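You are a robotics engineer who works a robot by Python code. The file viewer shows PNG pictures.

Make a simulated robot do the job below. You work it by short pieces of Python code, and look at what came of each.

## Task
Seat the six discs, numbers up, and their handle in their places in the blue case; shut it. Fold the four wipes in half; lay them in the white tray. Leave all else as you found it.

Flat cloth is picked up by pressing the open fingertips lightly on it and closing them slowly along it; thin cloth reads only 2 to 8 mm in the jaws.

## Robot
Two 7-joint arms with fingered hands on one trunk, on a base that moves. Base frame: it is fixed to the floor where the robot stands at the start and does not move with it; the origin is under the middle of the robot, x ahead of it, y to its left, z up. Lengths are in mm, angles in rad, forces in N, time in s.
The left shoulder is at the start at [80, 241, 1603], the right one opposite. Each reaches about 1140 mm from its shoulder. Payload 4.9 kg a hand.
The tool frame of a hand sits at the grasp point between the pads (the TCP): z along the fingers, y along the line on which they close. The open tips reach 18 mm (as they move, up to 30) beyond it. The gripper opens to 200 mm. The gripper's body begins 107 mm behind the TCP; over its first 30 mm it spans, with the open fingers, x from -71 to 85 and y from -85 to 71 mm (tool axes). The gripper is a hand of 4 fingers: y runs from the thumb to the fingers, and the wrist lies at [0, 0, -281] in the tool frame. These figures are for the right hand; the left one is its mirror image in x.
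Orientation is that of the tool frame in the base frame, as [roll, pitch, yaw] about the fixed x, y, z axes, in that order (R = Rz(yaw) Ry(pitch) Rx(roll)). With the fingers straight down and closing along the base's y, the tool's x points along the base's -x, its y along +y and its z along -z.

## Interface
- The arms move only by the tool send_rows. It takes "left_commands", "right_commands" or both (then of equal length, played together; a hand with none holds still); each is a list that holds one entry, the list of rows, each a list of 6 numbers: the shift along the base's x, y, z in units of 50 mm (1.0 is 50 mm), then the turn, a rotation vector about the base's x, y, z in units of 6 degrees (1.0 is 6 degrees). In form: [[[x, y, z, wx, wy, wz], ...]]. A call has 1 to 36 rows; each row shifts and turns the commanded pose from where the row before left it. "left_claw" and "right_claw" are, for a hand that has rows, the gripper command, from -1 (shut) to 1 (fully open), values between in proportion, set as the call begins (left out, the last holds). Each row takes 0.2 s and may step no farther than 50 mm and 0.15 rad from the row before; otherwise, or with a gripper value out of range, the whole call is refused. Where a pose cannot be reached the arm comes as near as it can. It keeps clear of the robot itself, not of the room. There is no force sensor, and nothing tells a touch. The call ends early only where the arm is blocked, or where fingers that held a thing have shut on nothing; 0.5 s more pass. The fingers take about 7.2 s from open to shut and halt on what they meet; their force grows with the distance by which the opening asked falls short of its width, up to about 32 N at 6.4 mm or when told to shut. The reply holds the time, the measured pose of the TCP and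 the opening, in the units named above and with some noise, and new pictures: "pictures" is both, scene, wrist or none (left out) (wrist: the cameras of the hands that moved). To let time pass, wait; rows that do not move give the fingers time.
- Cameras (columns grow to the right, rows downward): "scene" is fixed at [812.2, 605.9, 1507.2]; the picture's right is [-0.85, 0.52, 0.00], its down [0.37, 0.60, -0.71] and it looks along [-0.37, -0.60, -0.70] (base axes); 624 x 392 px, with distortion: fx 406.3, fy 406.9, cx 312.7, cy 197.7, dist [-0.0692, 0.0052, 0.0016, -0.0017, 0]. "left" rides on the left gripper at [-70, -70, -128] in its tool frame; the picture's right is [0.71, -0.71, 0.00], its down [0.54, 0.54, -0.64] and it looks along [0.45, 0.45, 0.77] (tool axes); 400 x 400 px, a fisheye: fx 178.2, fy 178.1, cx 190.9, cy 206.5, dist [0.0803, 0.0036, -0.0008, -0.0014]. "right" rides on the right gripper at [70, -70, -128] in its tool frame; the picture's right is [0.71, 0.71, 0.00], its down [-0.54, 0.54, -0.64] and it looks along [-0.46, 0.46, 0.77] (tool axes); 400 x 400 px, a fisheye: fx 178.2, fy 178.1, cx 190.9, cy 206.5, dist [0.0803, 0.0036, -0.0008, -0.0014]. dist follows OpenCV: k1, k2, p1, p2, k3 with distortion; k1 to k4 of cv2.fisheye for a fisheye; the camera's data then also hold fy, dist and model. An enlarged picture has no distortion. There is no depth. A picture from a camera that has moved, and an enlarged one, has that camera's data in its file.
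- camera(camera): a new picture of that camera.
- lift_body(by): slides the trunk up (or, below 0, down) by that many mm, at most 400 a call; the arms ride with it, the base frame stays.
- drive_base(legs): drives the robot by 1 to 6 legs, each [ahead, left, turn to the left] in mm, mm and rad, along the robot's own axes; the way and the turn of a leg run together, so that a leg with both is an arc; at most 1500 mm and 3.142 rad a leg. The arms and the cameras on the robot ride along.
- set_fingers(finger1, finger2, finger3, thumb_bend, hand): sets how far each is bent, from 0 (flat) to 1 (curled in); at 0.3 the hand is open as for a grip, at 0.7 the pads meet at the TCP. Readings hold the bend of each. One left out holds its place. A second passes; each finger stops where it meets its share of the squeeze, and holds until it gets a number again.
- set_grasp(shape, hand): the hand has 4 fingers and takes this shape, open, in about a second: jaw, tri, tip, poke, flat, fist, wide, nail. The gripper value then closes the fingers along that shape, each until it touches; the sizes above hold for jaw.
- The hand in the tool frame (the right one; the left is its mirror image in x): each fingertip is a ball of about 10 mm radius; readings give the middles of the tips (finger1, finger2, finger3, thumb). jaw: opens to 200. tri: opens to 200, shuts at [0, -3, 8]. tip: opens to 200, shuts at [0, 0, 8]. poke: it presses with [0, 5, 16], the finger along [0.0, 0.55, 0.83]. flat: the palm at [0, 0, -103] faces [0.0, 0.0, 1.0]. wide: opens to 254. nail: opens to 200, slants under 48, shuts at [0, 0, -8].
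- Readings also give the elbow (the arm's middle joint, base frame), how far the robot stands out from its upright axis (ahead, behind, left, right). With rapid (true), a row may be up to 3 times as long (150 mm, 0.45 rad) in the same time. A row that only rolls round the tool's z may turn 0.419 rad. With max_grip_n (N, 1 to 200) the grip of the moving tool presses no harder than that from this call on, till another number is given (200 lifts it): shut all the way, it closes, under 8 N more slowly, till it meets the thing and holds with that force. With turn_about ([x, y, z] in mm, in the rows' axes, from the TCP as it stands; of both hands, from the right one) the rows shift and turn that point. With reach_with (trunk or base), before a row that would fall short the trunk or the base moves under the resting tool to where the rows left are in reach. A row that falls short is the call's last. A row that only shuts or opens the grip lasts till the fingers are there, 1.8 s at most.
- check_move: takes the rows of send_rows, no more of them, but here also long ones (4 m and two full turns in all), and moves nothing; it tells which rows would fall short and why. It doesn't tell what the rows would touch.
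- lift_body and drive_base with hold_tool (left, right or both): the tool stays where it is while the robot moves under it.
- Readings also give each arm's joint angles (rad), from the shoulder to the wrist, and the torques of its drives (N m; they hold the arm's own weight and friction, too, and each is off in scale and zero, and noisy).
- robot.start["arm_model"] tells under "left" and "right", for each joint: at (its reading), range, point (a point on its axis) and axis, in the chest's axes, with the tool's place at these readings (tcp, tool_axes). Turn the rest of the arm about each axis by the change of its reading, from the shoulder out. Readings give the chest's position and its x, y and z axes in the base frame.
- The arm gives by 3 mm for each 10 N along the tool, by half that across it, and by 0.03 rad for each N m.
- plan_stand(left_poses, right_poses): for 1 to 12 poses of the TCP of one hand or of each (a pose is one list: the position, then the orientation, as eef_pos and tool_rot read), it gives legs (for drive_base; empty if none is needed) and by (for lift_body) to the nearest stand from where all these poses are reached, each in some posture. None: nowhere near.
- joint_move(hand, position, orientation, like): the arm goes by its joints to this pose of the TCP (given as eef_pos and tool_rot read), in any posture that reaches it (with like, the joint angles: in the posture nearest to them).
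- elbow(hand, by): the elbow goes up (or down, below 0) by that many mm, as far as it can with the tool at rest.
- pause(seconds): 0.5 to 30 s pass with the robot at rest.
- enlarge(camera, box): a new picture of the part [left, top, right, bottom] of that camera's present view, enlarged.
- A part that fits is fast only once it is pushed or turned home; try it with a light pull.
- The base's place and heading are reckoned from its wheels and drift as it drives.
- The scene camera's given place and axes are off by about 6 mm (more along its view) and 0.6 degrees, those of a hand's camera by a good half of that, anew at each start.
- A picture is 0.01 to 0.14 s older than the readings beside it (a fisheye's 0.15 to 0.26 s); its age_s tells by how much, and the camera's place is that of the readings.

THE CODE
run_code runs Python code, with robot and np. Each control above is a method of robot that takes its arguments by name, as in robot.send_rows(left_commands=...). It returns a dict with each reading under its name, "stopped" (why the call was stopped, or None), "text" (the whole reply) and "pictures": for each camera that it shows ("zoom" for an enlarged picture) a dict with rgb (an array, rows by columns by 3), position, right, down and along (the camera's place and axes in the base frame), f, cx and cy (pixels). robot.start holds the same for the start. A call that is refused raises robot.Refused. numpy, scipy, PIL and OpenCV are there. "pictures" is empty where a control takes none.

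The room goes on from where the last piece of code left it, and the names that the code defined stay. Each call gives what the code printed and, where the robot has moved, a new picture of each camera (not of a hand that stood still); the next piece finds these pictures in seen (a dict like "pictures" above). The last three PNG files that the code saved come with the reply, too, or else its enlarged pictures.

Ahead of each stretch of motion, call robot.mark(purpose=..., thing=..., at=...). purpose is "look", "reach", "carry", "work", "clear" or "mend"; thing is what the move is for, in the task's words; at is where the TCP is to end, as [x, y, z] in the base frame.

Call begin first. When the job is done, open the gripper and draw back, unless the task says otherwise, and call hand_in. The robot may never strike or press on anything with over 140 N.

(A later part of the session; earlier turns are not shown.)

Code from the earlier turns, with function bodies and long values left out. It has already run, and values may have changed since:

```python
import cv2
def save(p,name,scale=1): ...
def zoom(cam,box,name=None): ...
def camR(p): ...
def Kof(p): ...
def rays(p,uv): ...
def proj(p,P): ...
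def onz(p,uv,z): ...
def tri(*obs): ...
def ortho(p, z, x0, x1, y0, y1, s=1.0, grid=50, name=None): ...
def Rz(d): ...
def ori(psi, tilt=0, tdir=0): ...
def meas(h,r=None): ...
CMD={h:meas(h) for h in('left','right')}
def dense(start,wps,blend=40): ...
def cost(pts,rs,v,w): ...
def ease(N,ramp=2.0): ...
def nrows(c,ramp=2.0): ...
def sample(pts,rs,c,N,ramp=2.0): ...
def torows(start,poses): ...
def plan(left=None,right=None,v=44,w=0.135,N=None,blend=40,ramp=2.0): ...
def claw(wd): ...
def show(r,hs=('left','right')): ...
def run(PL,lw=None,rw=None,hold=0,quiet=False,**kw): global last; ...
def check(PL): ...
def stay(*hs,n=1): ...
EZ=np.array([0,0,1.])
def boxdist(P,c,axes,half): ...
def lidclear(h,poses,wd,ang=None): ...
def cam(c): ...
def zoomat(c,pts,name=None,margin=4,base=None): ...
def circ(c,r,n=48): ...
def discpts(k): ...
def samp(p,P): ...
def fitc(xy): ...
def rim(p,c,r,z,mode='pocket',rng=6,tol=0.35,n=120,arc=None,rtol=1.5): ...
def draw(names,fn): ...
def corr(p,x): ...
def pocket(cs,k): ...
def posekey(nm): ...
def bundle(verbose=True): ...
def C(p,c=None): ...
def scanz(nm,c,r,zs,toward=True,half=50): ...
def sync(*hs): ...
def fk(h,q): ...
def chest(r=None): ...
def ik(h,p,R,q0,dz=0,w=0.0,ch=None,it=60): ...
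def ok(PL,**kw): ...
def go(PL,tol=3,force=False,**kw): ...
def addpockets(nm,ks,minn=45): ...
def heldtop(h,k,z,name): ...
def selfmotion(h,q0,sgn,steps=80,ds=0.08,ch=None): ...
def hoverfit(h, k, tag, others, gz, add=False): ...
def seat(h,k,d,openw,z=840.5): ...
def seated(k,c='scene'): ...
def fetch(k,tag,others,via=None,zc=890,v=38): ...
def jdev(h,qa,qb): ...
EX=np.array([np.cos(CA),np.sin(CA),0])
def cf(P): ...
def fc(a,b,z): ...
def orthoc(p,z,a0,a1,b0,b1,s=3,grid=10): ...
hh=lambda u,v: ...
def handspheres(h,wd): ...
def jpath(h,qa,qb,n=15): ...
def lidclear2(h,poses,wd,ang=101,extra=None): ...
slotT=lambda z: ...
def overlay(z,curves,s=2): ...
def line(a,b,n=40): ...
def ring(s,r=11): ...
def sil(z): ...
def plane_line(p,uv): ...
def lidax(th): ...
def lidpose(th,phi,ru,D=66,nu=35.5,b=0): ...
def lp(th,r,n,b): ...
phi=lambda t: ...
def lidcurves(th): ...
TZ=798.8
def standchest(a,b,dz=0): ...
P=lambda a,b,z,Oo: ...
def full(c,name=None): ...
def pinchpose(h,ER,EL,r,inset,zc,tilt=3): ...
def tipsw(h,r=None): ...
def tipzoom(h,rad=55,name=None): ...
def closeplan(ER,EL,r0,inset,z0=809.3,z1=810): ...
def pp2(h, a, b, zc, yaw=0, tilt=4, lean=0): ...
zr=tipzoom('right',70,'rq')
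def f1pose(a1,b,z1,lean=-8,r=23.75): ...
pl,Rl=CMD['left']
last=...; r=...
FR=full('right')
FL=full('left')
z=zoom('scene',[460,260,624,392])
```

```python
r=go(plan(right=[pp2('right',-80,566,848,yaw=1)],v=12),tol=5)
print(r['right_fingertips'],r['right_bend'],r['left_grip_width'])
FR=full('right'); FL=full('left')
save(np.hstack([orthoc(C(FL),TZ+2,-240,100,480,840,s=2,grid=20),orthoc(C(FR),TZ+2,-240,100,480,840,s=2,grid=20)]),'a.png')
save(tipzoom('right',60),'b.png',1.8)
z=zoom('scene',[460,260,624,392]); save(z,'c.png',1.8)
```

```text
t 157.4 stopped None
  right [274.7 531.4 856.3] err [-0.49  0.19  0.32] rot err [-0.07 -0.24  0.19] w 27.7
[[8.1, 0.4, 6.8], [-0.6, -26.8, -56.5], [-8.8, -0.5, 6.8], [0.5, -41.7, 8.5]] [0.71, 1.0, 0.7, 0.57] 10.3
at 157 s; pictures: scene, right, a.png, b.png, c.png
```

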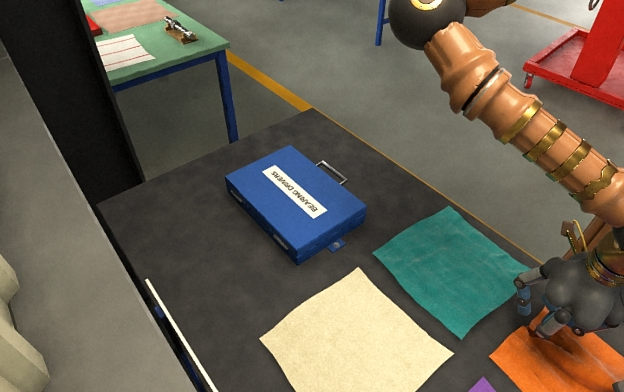

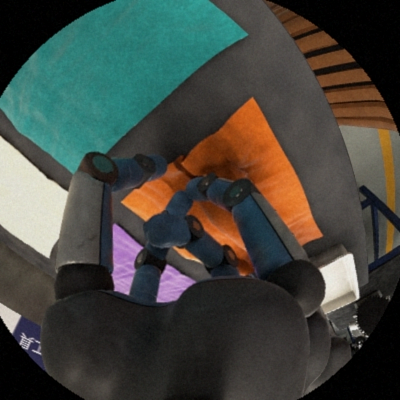

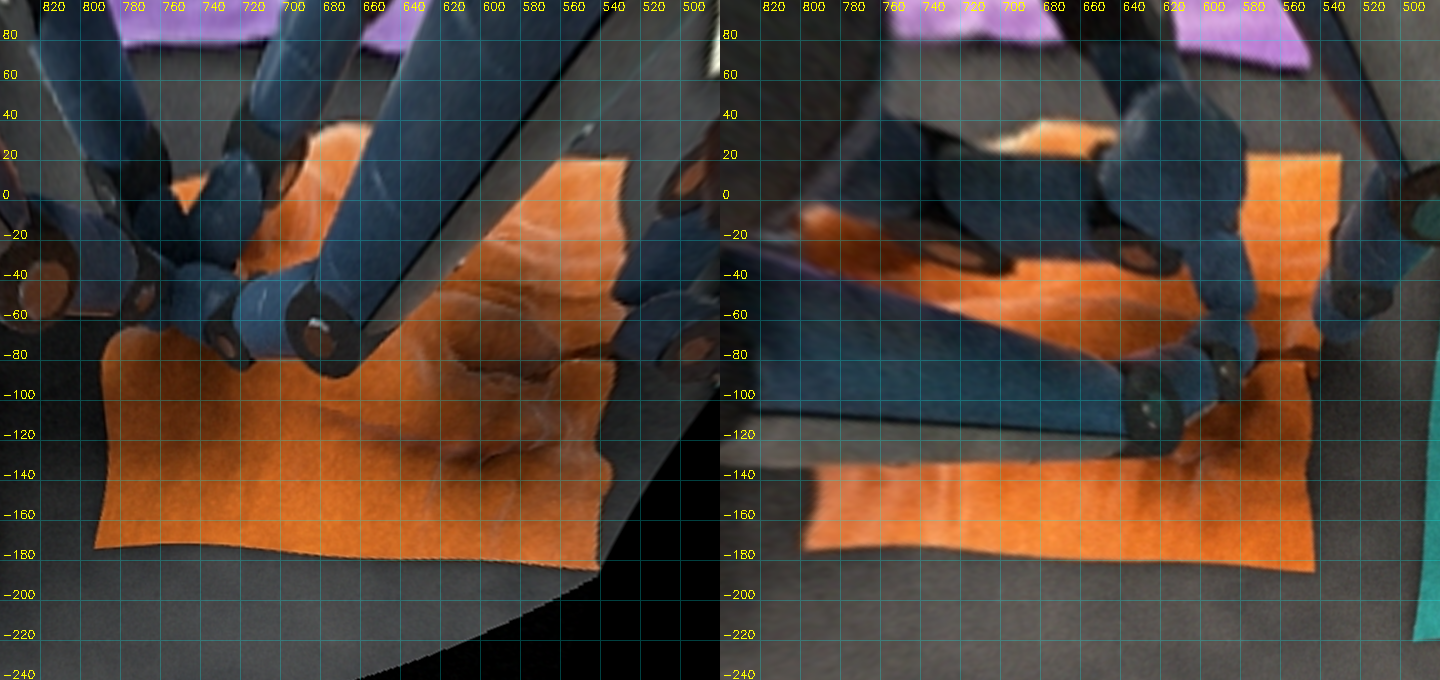

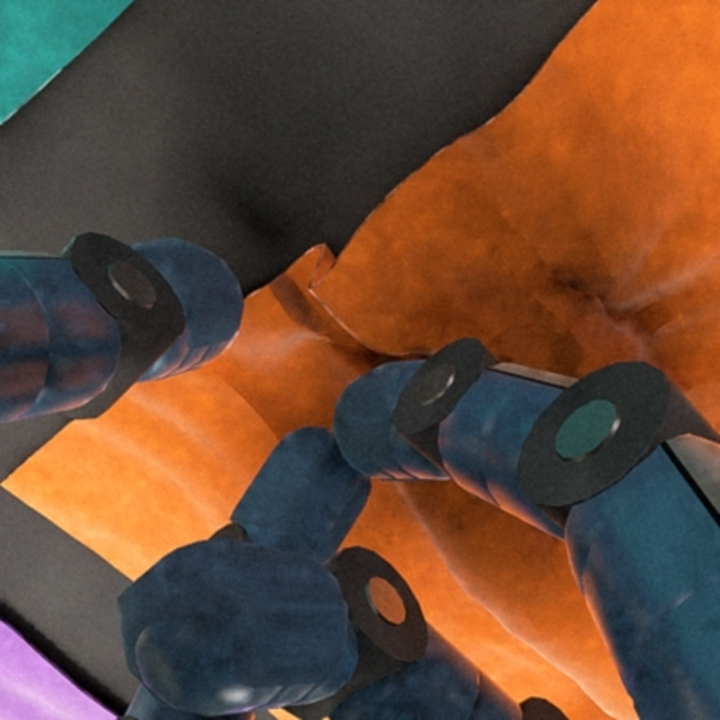

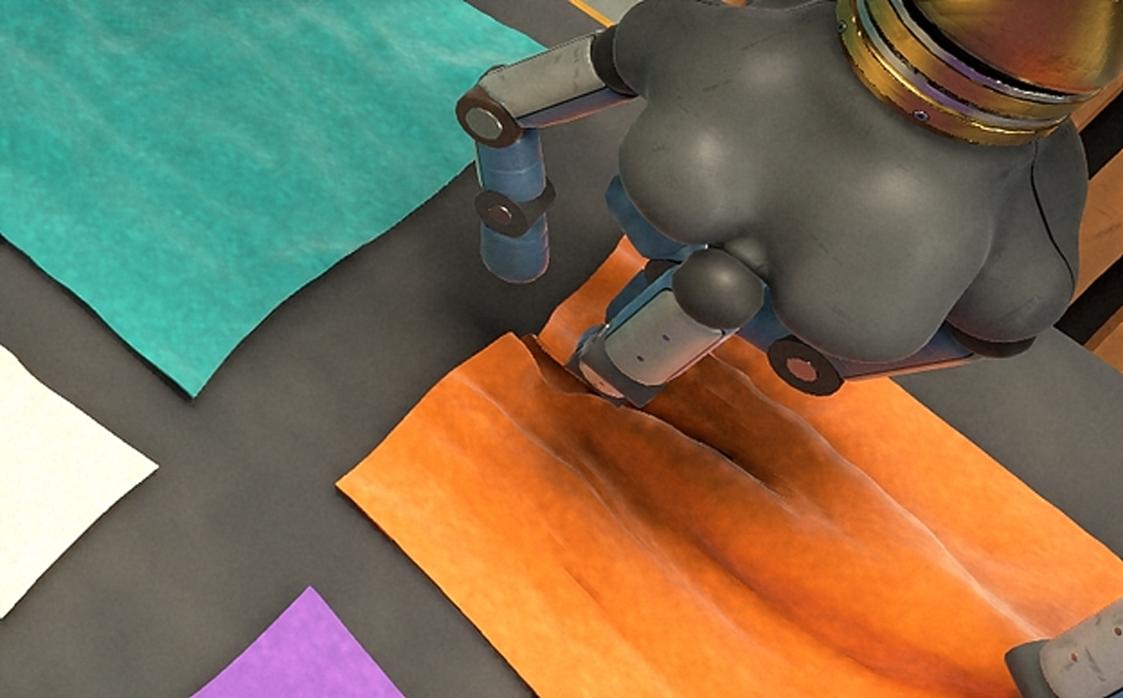

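```python
last=robot.set_fingers(hand='right',finger1=0.528,finger3=0.693); r=last
sync()
def f3pose(a3,b,z3,lean=8,r=11.7): return pp2('right',a3-r*np.cos(np.radians(lean)),b,z3+r*np.sin(np.radians(lean)),yaw=1,lean=lean)
r=go(plan(right=[(*f3pose(-158,563,838),14),f3pose(-162,563,811.8)],v=24),tol=5)
print(r['right_bend'],r['right_fingertips'],tipsw('right').round(1).tolist())
pl,Rl=CMD['left']
r=go(plan(right=[f3pose(-206,563,811.8)],left=[(pl-EX*22,Rl)],v=6,ramp=1),tol=8)
print(r['right_fingertips'],tipsw('right').round(1).tolist(),r['left_grip_width'])
FR=full('right'); FL=full('left')
save(np.hstack([orthoc(C(FL),TZ+2,-260,80,480,840,s=2,grid=20),orthoc(C(FR),TZ+2,-260,80,480,840,s=2,grid=20)]),'a.png')
z=zoom('scene',[460,260,624,392]); save(z,'c.png',1.8)
```

```text
t 160.5 stopped None
  right [184.3 515.7 821.6] err [ 0.38 -0.3   0.27] rot err [ 0.    0.08 -0.22] w 53.6
[0.52, 1.0, 0.69, 0.57] [[53.9, 0.0, 8.3], [-0.6, -26.8, -56.5], [-11.8, 0.3, 8.3], [0.5, -41.7, 8.5]] [[-226.7, 561.9, 821.0], [-163.1, 540.5, 879.2], [-161.6, 563.1, 811.7], [-172.9, 521.0, 816.1]]
t 162.7 stopped None
  left [231.  712.6 856.8] err [ 0.91  0.02 -0.1 ] rot err [ 0.06 -0.11 -0.  ] w 10.3
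  right [140.5 510.1 821.8] err [ 0.19 -0.07  0.47] rot err [ 0.01  0.02 -0.33] w 53.6
[[53.9, 0.0, 8.3], [-0.6, -26.8, -56.5], [-11.8, 0.3, 8.3], [0.5, -41.7, 8.5]] [[-270.8, 562.3, 821.1], [-207.3, 540.8, 879.4], [-205.8, 563.3, 811.9], [-217.1, 521.3, 816.3]] 10.3
at 163 s; pictures: scene, right, left, a.png, c.png
```

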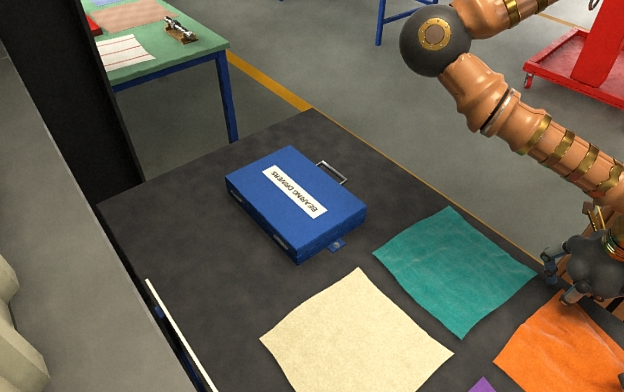

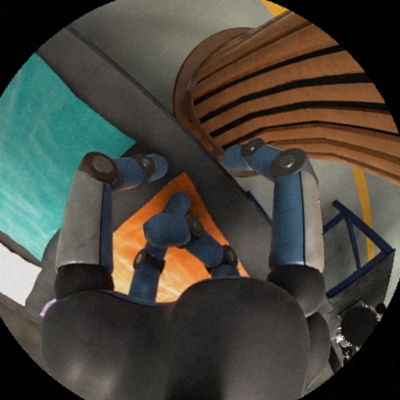

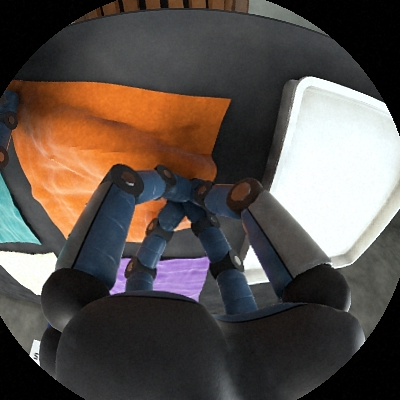

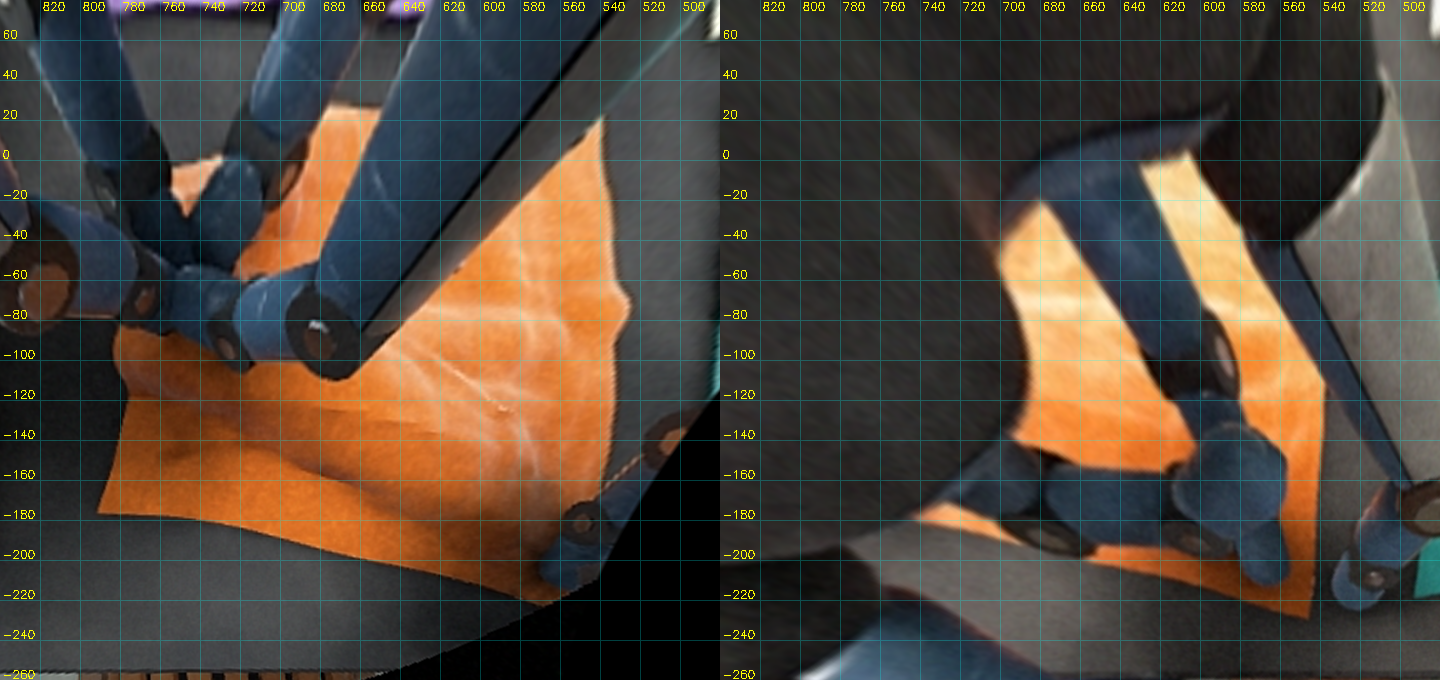

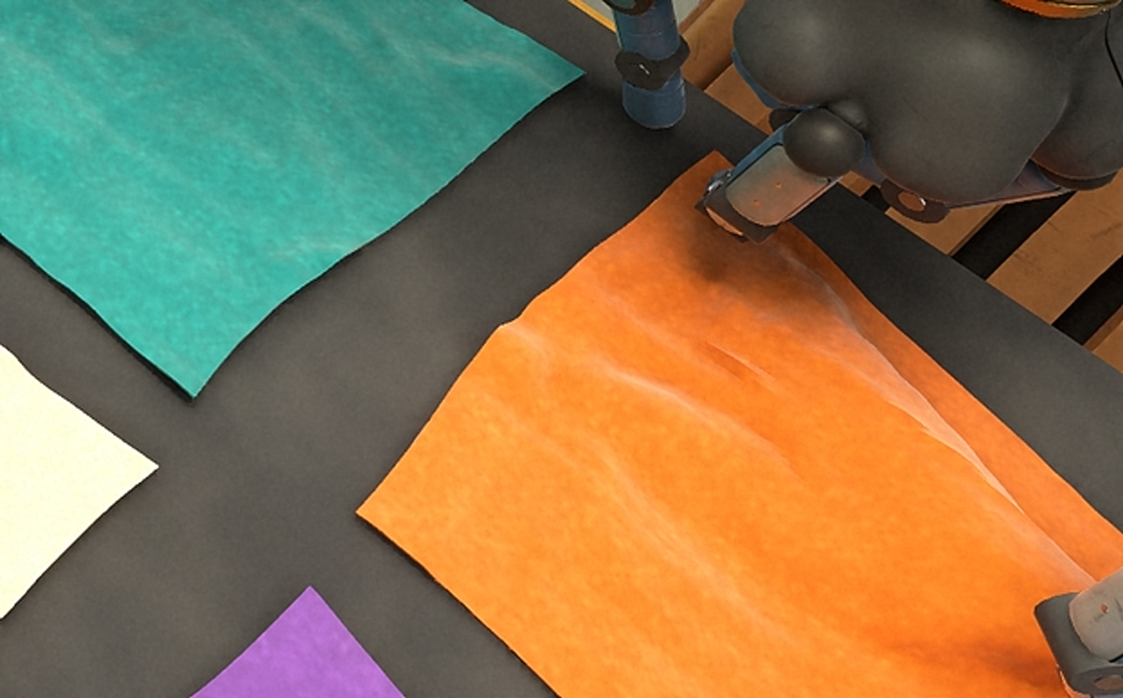

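```python
r=go(plan(right=[(*f3pose(-203,563,834),14),(*pp2('right',-80,564,836,yaw=1),16),pp2('right',-80,564,811.8,yaw=1)],v=26),tol=5)
print(r['right_fingertips'],tipsw('right').round(1).tolist())
if abs(meas('right')[0][2]-CMD['right'][0][2]-0.4)<0.7:
    last=robot.set_fingers(hand='right',finger1=0.62); r=last
    print(r['time_s'],r['right_bend'],r['right_fingertips'],tipsw('right').round(1).tolist(),r['right_eef_pos'],CMD['right'][0])
FR=full('right'); FL=full('left')
save(np.hstack([orthoc(C(FL),TZ+2,-260,80,480,840,s=2,grid=20),orthoc(C(FR),TZ+2,-260,80,480,840,s=2,grid=20)]),'a.png')
save(tipzoom('right',60),'b.png',1.8)
z=zoom('scene',[460,260,624,392]); save(z,'c.png',1.8)
```

```text
t 164.8 stopped None
  right [275.3 529.1 819.8] err [-0.15 -0.13  0.02] rot err [-0.03  0.29 -0.22] w 53.6
[[53.9, 0.0, 8.3], [-0.6, -26.8, -56.5], [-11.8, 0.3, 8.3], [0.5, -41.7, 8.5]] [[-134.1, 563.1, 811.8], [-79.0, 541.7, 878.0], [-68.4, 564.3, 811.4], [-80.1, 522.3, 814.2]]
165.7 [0.53, 1.0, 0.69, 0.57] [[49.5, -0.4, 13.2], [-0.6, -26.8, -56.5], [-11.8, 0.3, 8.3], [0.5, -41.7, 8.5]] [[-132.8, 563.2, 811.2], [-80.7, 542.4, 881.4], [-71.4, 565.1, 814.6], [-83.1, 523.0, 817.6]] [272.4, 529.5, 823.2] [275.45 529.23 819.78]
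at 166 s; pictures: scene, right, a.png, b.png, c.png
```

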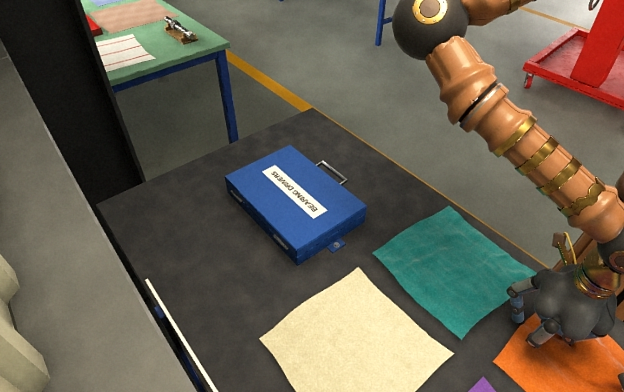

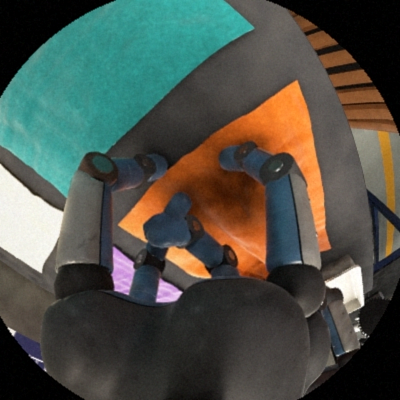

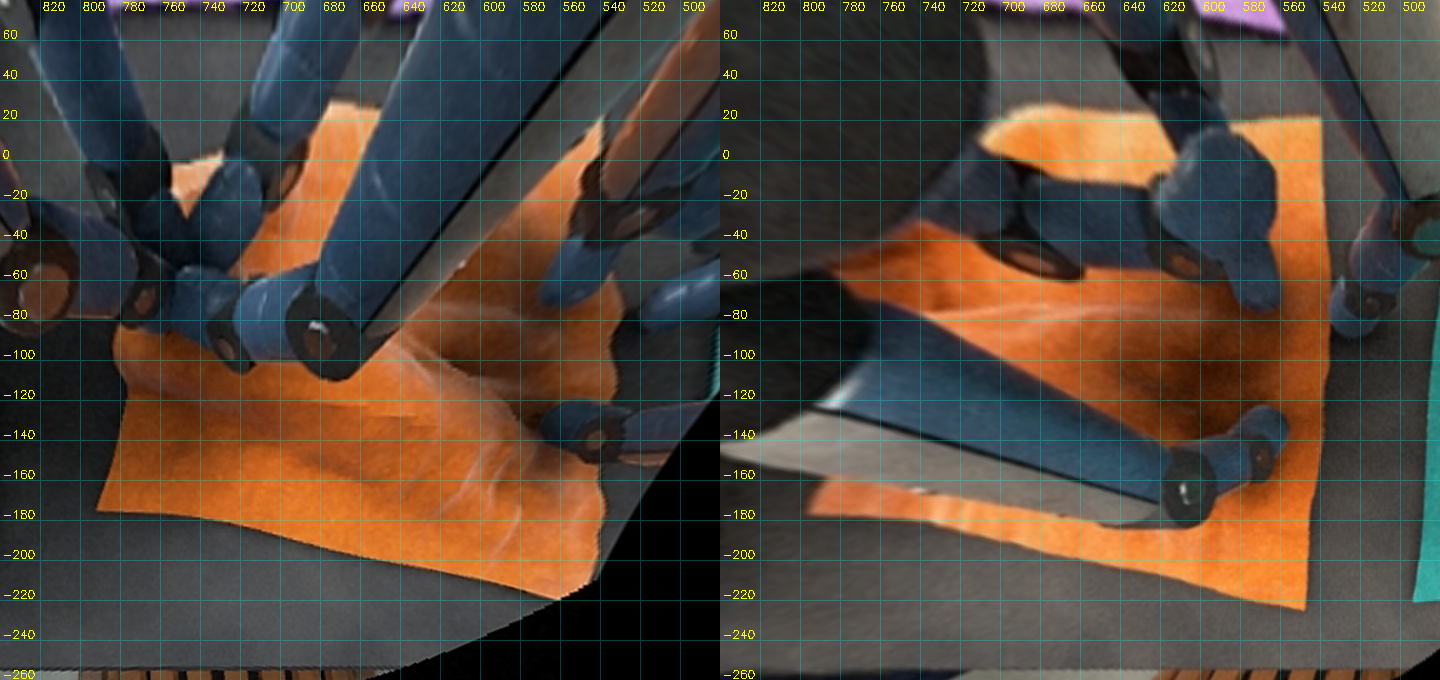

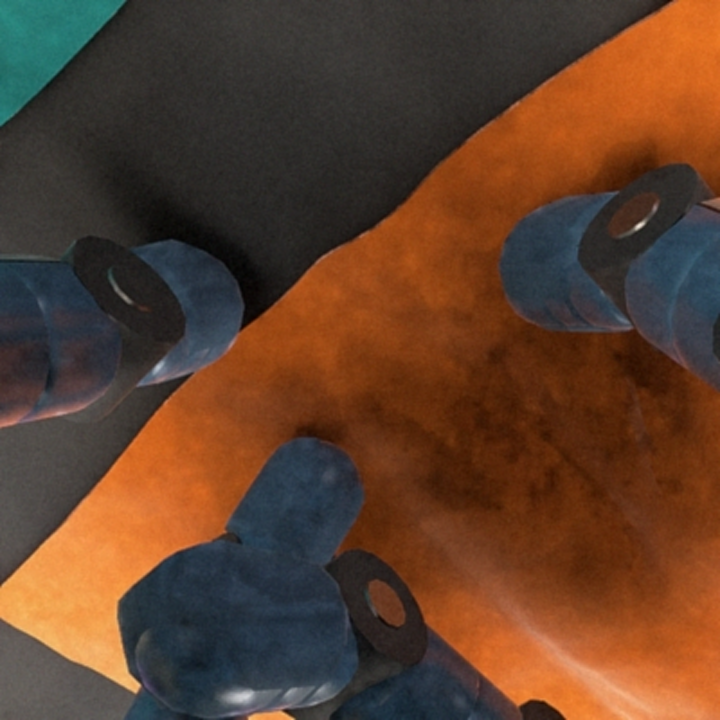

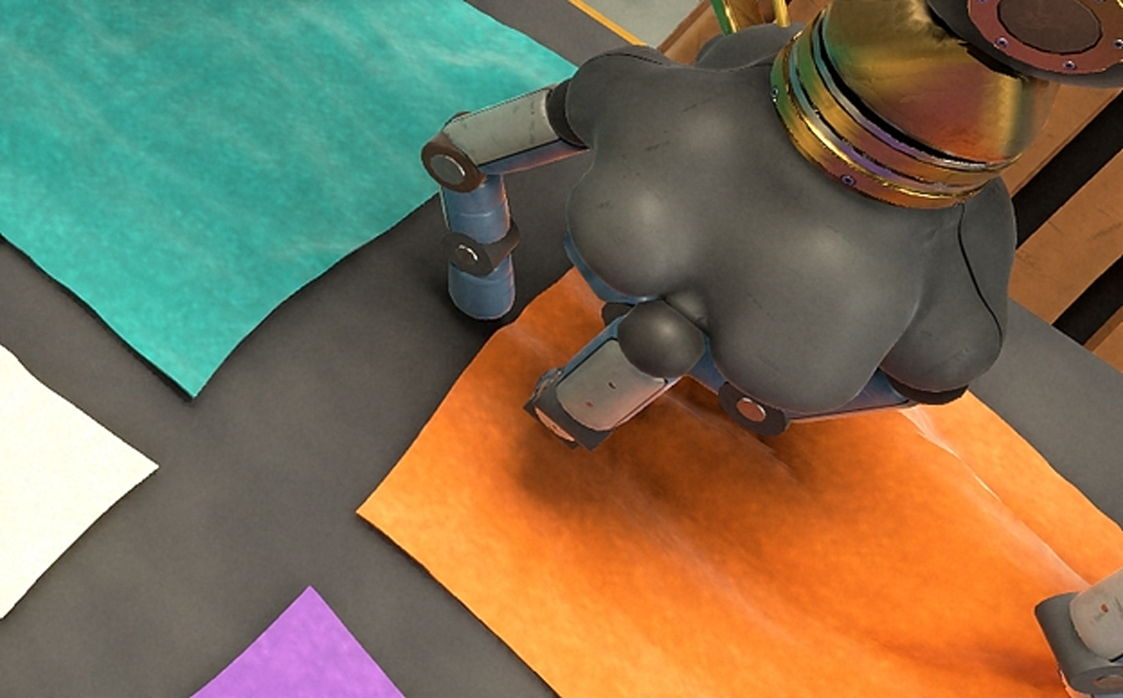

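```python
r=go(plan(right=[f1pose(-136,564,826,lean=-7,r=21)],v=16),tol=6)
last=robot.set_fingers(hand='right',finger1=0.656,finger3=0.656); r=last
print(r['right_bend'],r['right_fingertips'])
sync('right')
FR=full('right'); a0=orthoc(C(FR),TZ+2,-260,80,480,700,s=2,grid=20)
r=go(plan(right=[f1pose(-137,564,811.8,lean=-7,r=21)],v=10),tol=5)
print(r['right_fingertips'],tipsw('right').round(1).tolist())
r=go(plan(right=[f1pose(-106,564,811.8,lean=-7,r=21)],v=6,ramp=1),tol=8)
print(r['right_fingertips'],tipsw('right').round(1).tolist())
FR=full('right'); FL=full('left')
save(np.hstack([orthoc(C(FL),TZ+2,-260,80,480,840,s=2,grid=20),a0,orthoc(C(FR),TZ+2,-260,80,480,700,s=2,grid=20)]),'a.png')
save(tipzoom('right',60),'b.png',1.8)
z=zoom('scene',[460,260,624,392]); save(z,'c.png',1.8)
```

```text
t 167.1 stopped None
  right [239.6 524.5 836.7] err [-0.05  0.08  0.22] rot err [-0.12  0.11 -0.11] w 44.8
[0.65, 1.0, 0.65, 0.57] [[22.3, -0.5, 8.7], [-0.6, -26.8, -56.5], [-21.5, -0.2, 8.7], [0.5, -41.7, 8.5]]
t 169.0 stopped None
  right [238.3 524.3 822.3] err [-0.35  0.01  0.02] rot err [ 0.2  -0.08 -0.08] w 32.3
[[22.3, -0.5, 8.7], [-0.6, -26.8, -56.5], [-21.7, 0.4, 8.7], [0.5, -41.7, 8.5]] [[-138.5, 563.2, 811.0], [-123.7, 541.5, 880.1], [-94.9, 564.8, 816.3], [-116.6, 522.4, 816.6]]
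t 170.6 stopped None
  right [269.1 528.7 822.3] err [-0.28  0.3   0.02] rot err [ 0.2  -0.08 -0.08] w 32.7
[[22.3, -0.5, 8.7], [-0.6, -26.8, -56.5], [-21.7, 0.4, 8.7], [0.5, -41.7, 8.5]] [[-107.4, 563.5, 811.0], [-92.6, 541.8, 880.1], [-63.8, 565.1, 816.3], [-85.5, 522.7, 816.6]]
at 171 s; pictures: scene, right, a.png, b.png, c.png
```

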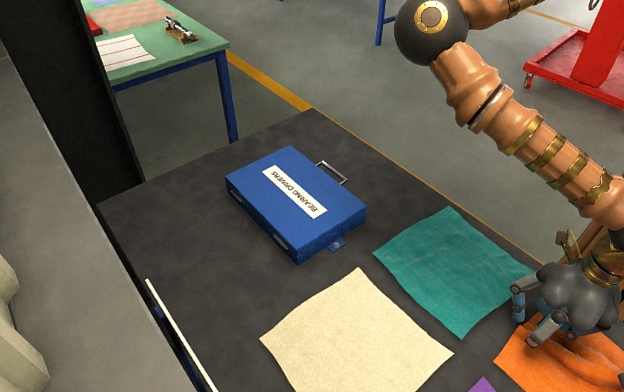

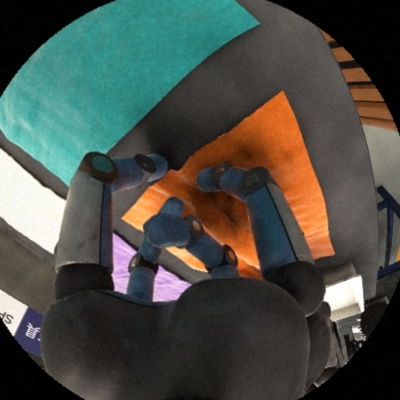

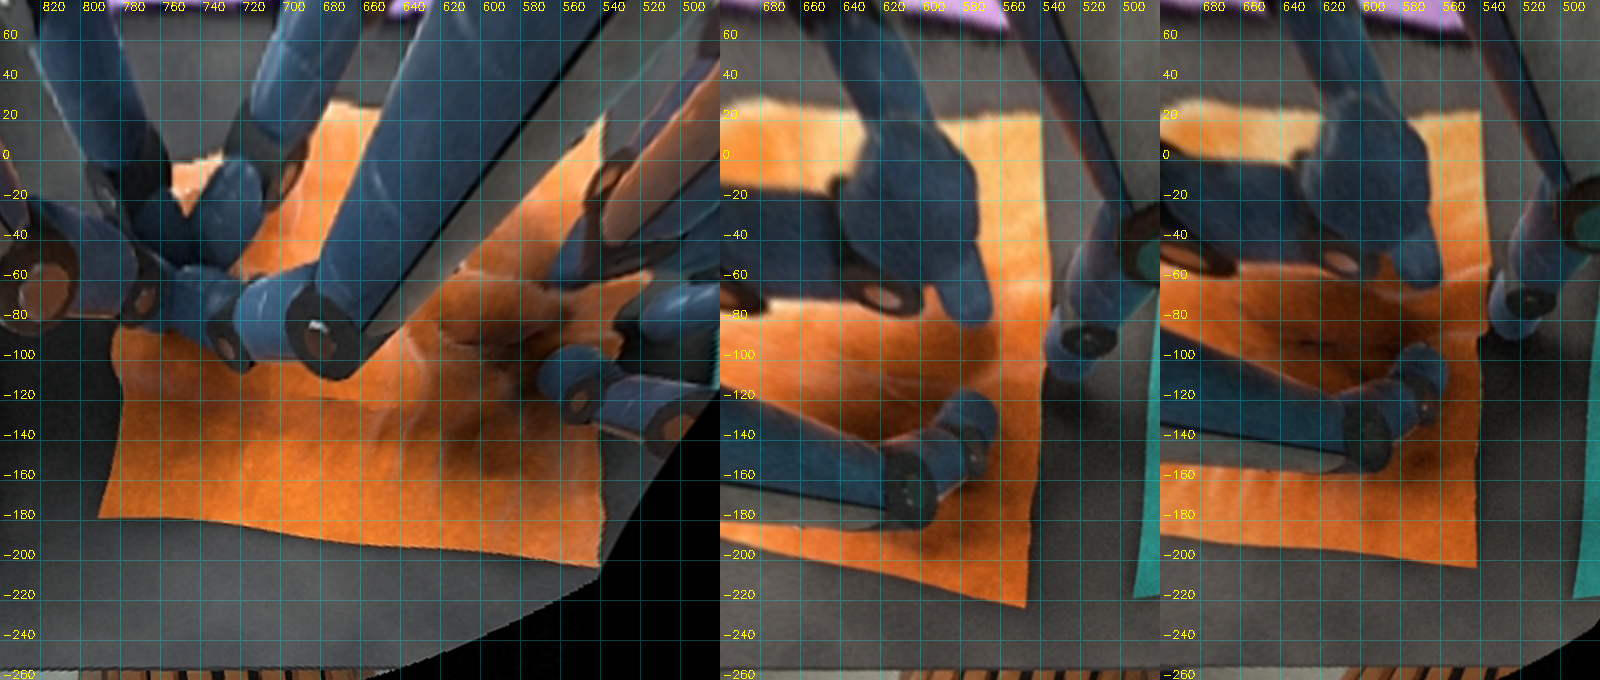

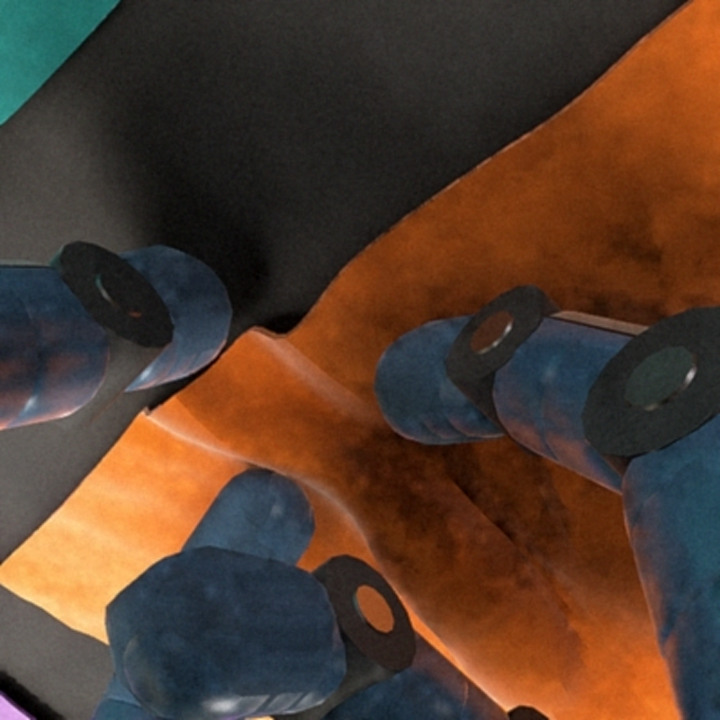

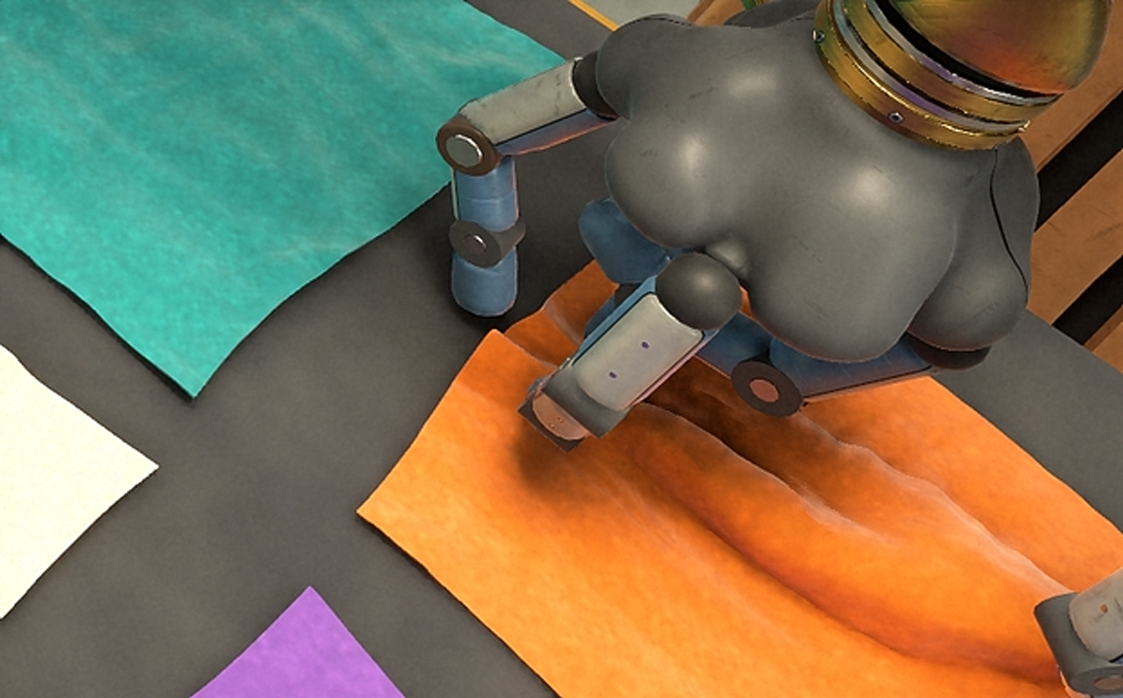

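```python
r=go(plan(right=[(*pp2('right',-84,564,816,yaw=1),3),f3pose(-62,564,812.3,lean=7,r=21.5)],v=8,w=0.08),tol=5)
print(r['right_fingertips'],tipsw('right').round(1).tolist())
r=go(plan(right=[f3pose(-88,564,812.3,lean=7,r=21.5)],v=5,ramp=1),tol=8)
print(r['right_fingertips'],tipsw('right').round(1).tolist())
FR=full('right'); FL=full('left')
save(np.hstack([orthoc(C(FL),TZ+2,-260,80,480,840,s=2,grid=20),orthoc(C(FR),TZ+2,-260,80,480,840,s=2,grid=20)]),'a.png')
z=zoomat('left',np.array([fc(-160,530,800),fc(-40,530,800),fc(-100,560,850),fc(-160,640,800)]))
save(np.hstack([cv2.resize(q['rgb'],None,fx=1.8,fy=1.8,interpolation=cv2.INTER_CUBIC) for q in(tipzoom('right',60),z)]),'b.png')
z=zoom('scene',[460,260,624,392]); save(z,'c.png',1.8)
```

```text
t 172.0 stopped None
  right [273.  529.  823.2] err [-0.1   0.07  0.36] rot err [ 0.54 -0.04 -0.11] w 32.7
[[22.3, -0.5, 8.7], [-0.6, -26.8, -56.5], [-21.7, 0.4, 8.7], [0.5, -41.7, 8.5]] [[-105.6, 563.2, 817.3], [-74.5, 541.5, 880.7], [-62.0, 564.9, 812.0], [-83.0, 522.5, 817.3]]
t 173.6 stopped None
  right [247.4 525.4 823. ] err [ 0.07 -0.08  0.16] rot err [ 0.54 -0.05 -0.17] w 32.7
[[22.3, -0.5, 8.7], [-0.6, -26.8, -56.5], [-21.7, 0.4, 8.7], [0.5, -41.7, 8.5]] [[-131.5, 563.1, 817.1], [-100.4, 541.3, 880.5], [-87.8, 564.7, 811.8], [-108.9, 522.3, 817.1]]
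at 174 s; pictures: scene, right, a.png, b.png, c.png
```

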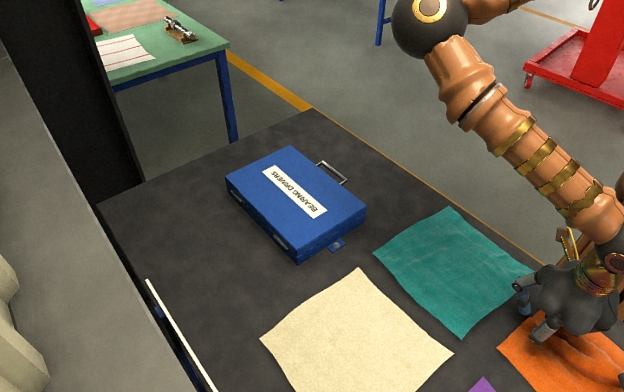

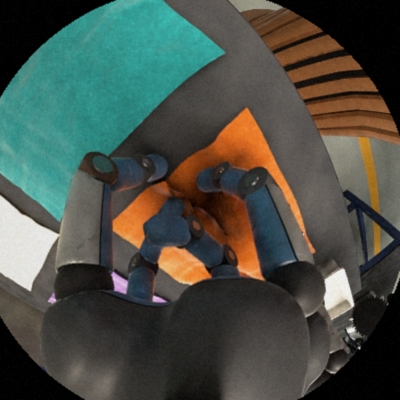

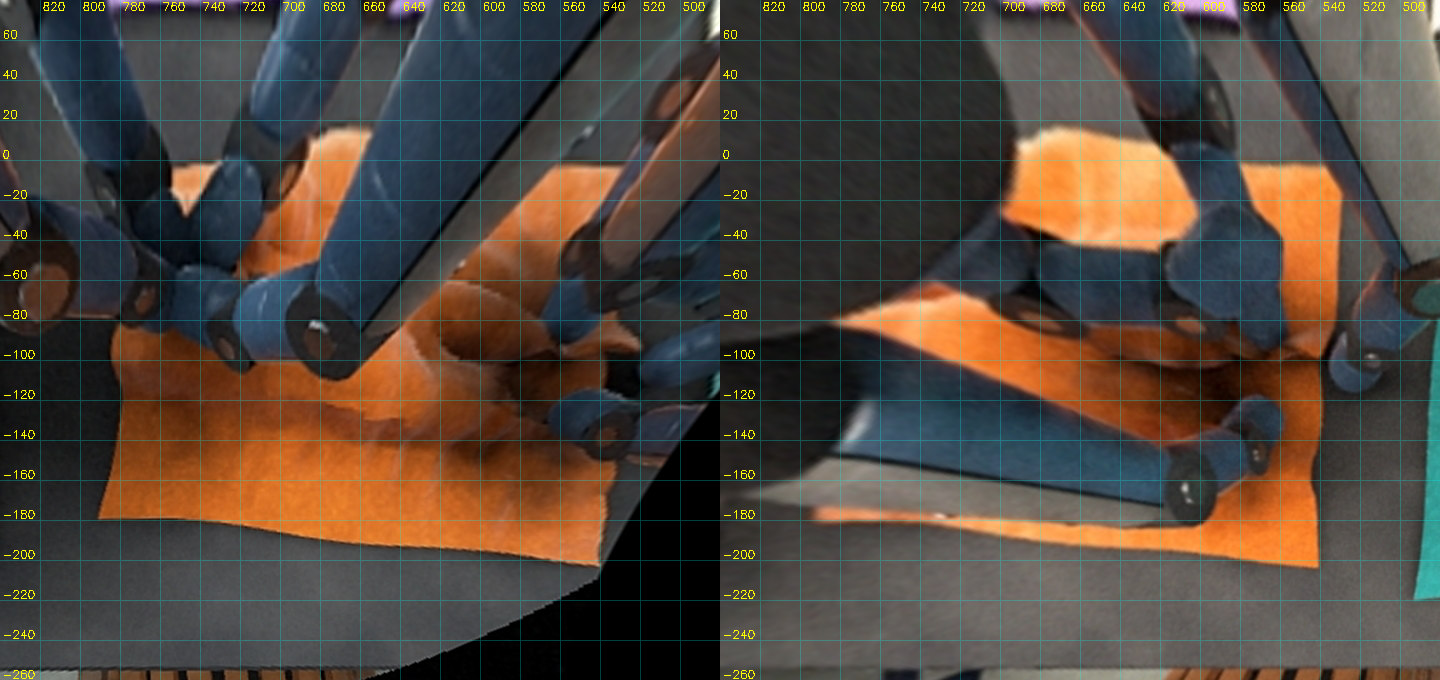

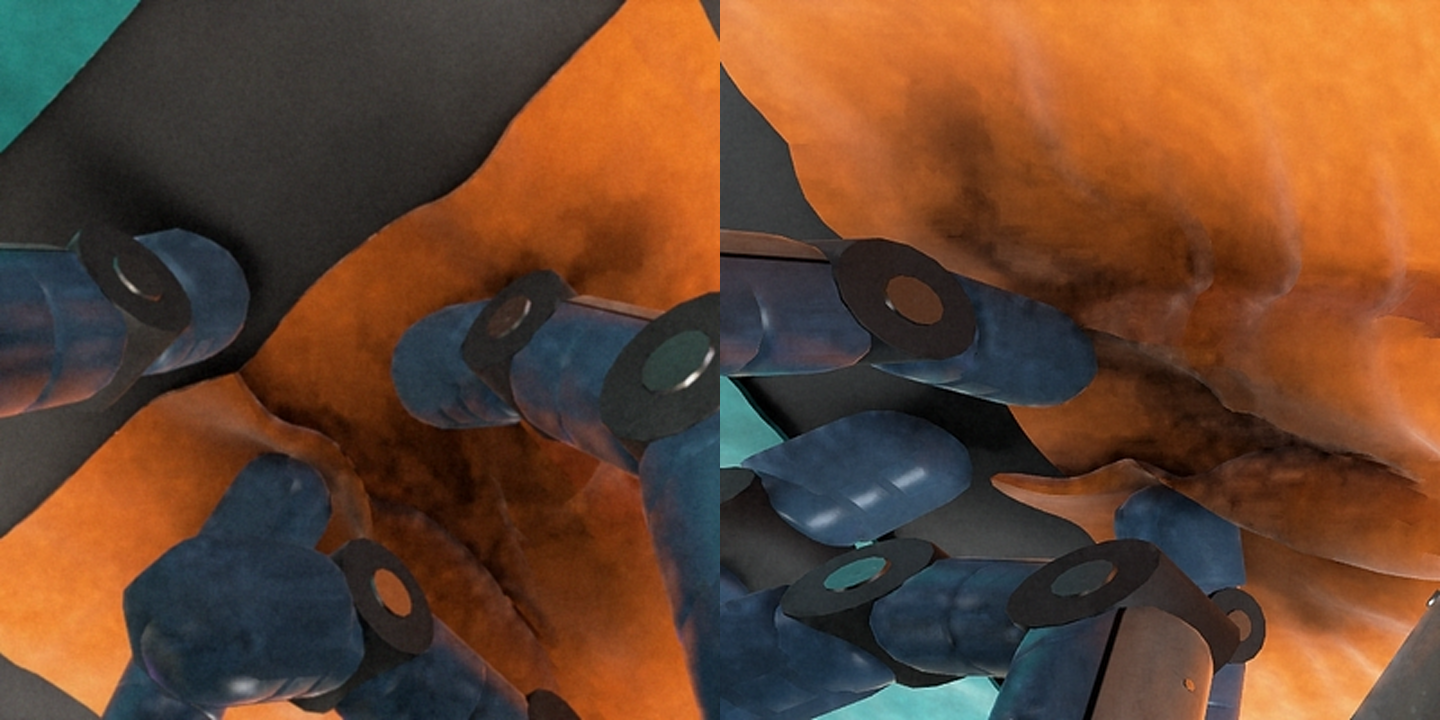

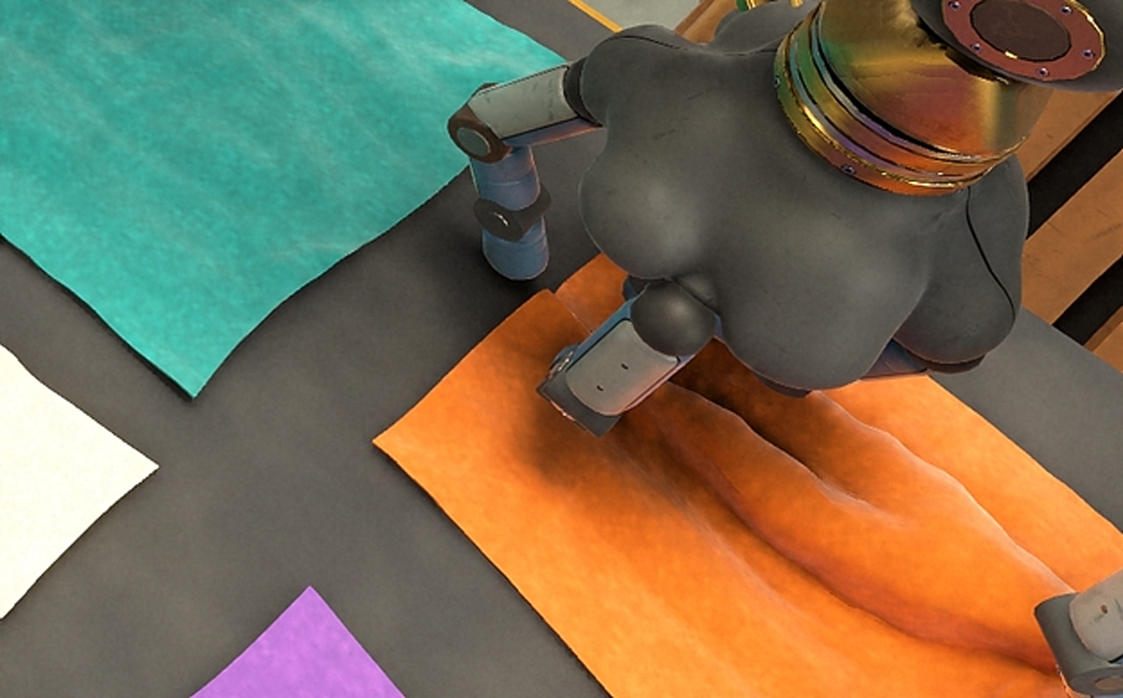

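```python
r=go(plan(right=[(*f3pose(-84,564,836,lean=4,r=21.5),14),(*f1pose(-32,562,836,lean=-9,r=22),14),f1pose(-27,562,812.3,lean=-9,r=22)],v=24,w=0.12),tol=5)
print(r['right_fingertips'],tipsw('right').round(1).tolist())
pl,Rl=CMD['left']
r=go(plan(right=[f1pose(21,562,812.3,lean=-9,r=22)],left=[(pl+EX*14-EZ*12,Rl)],v=6,ramp=1),tol=8)
print(r['right_fingertips'],tipsw('right').round(1).tolist())
FR=full('right'); FL=full('left')
save(np.hstack([orthoc(C(FL),TZ+2,-260,80,480,840,s=2,grid=20),orthoc(C(FR),TZ+2,-260,80,480,840,s=2,grid=20)]),'a.png')
z=zoomat('left',np.array([fc(-160,530,800),fc(-20,530,800),fc(-100,560,850),fc(-160,640,800)])); save(z,'b.png',1.8)
```

```text
t 175.6 stopped None
  right [348.5 536.9 824. ] err [-0.05 -0.06  0.38] rot err [ 0.42 -0.05 -0.04] w 32.7
[[22.3, -0.5, 8.7], [-0.6, -26.8, -56.5], [-21.7, 0.4, 8.7], [0.5, -41.7, 8.5]] [[-27.2, 561.1, 811.9], [-14.8, 539.1, 881.4], [16.2, 562.7, 818.8], [-5.5, 520.3, 818.1]]
t 177.6 stopped None
  left [244.4 714.4 844.6] err [ 0.43 -0.04 -0.3 ] rot err [0. 0. 0.] w 10.3
  right [396.  544.2 823.5] err [-0.13  0.88 -0.12] rot err [ 0.42 -0.05  0.02] w 32.7
[[22.3, -0.5, 8.7], [-0.6, -26.8, -56.5], [-21.7, 0.4, 8.7], [0.5, -41.7, 8.5]] [[20.8, 562.0, 811.4], [33.2, 540.1, 880.9], [64.3, 563.7, 818.3], [42.6, 521.3, 817.6]]
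at 178 s; pictures: scene, right, left, a.png, b.png
```

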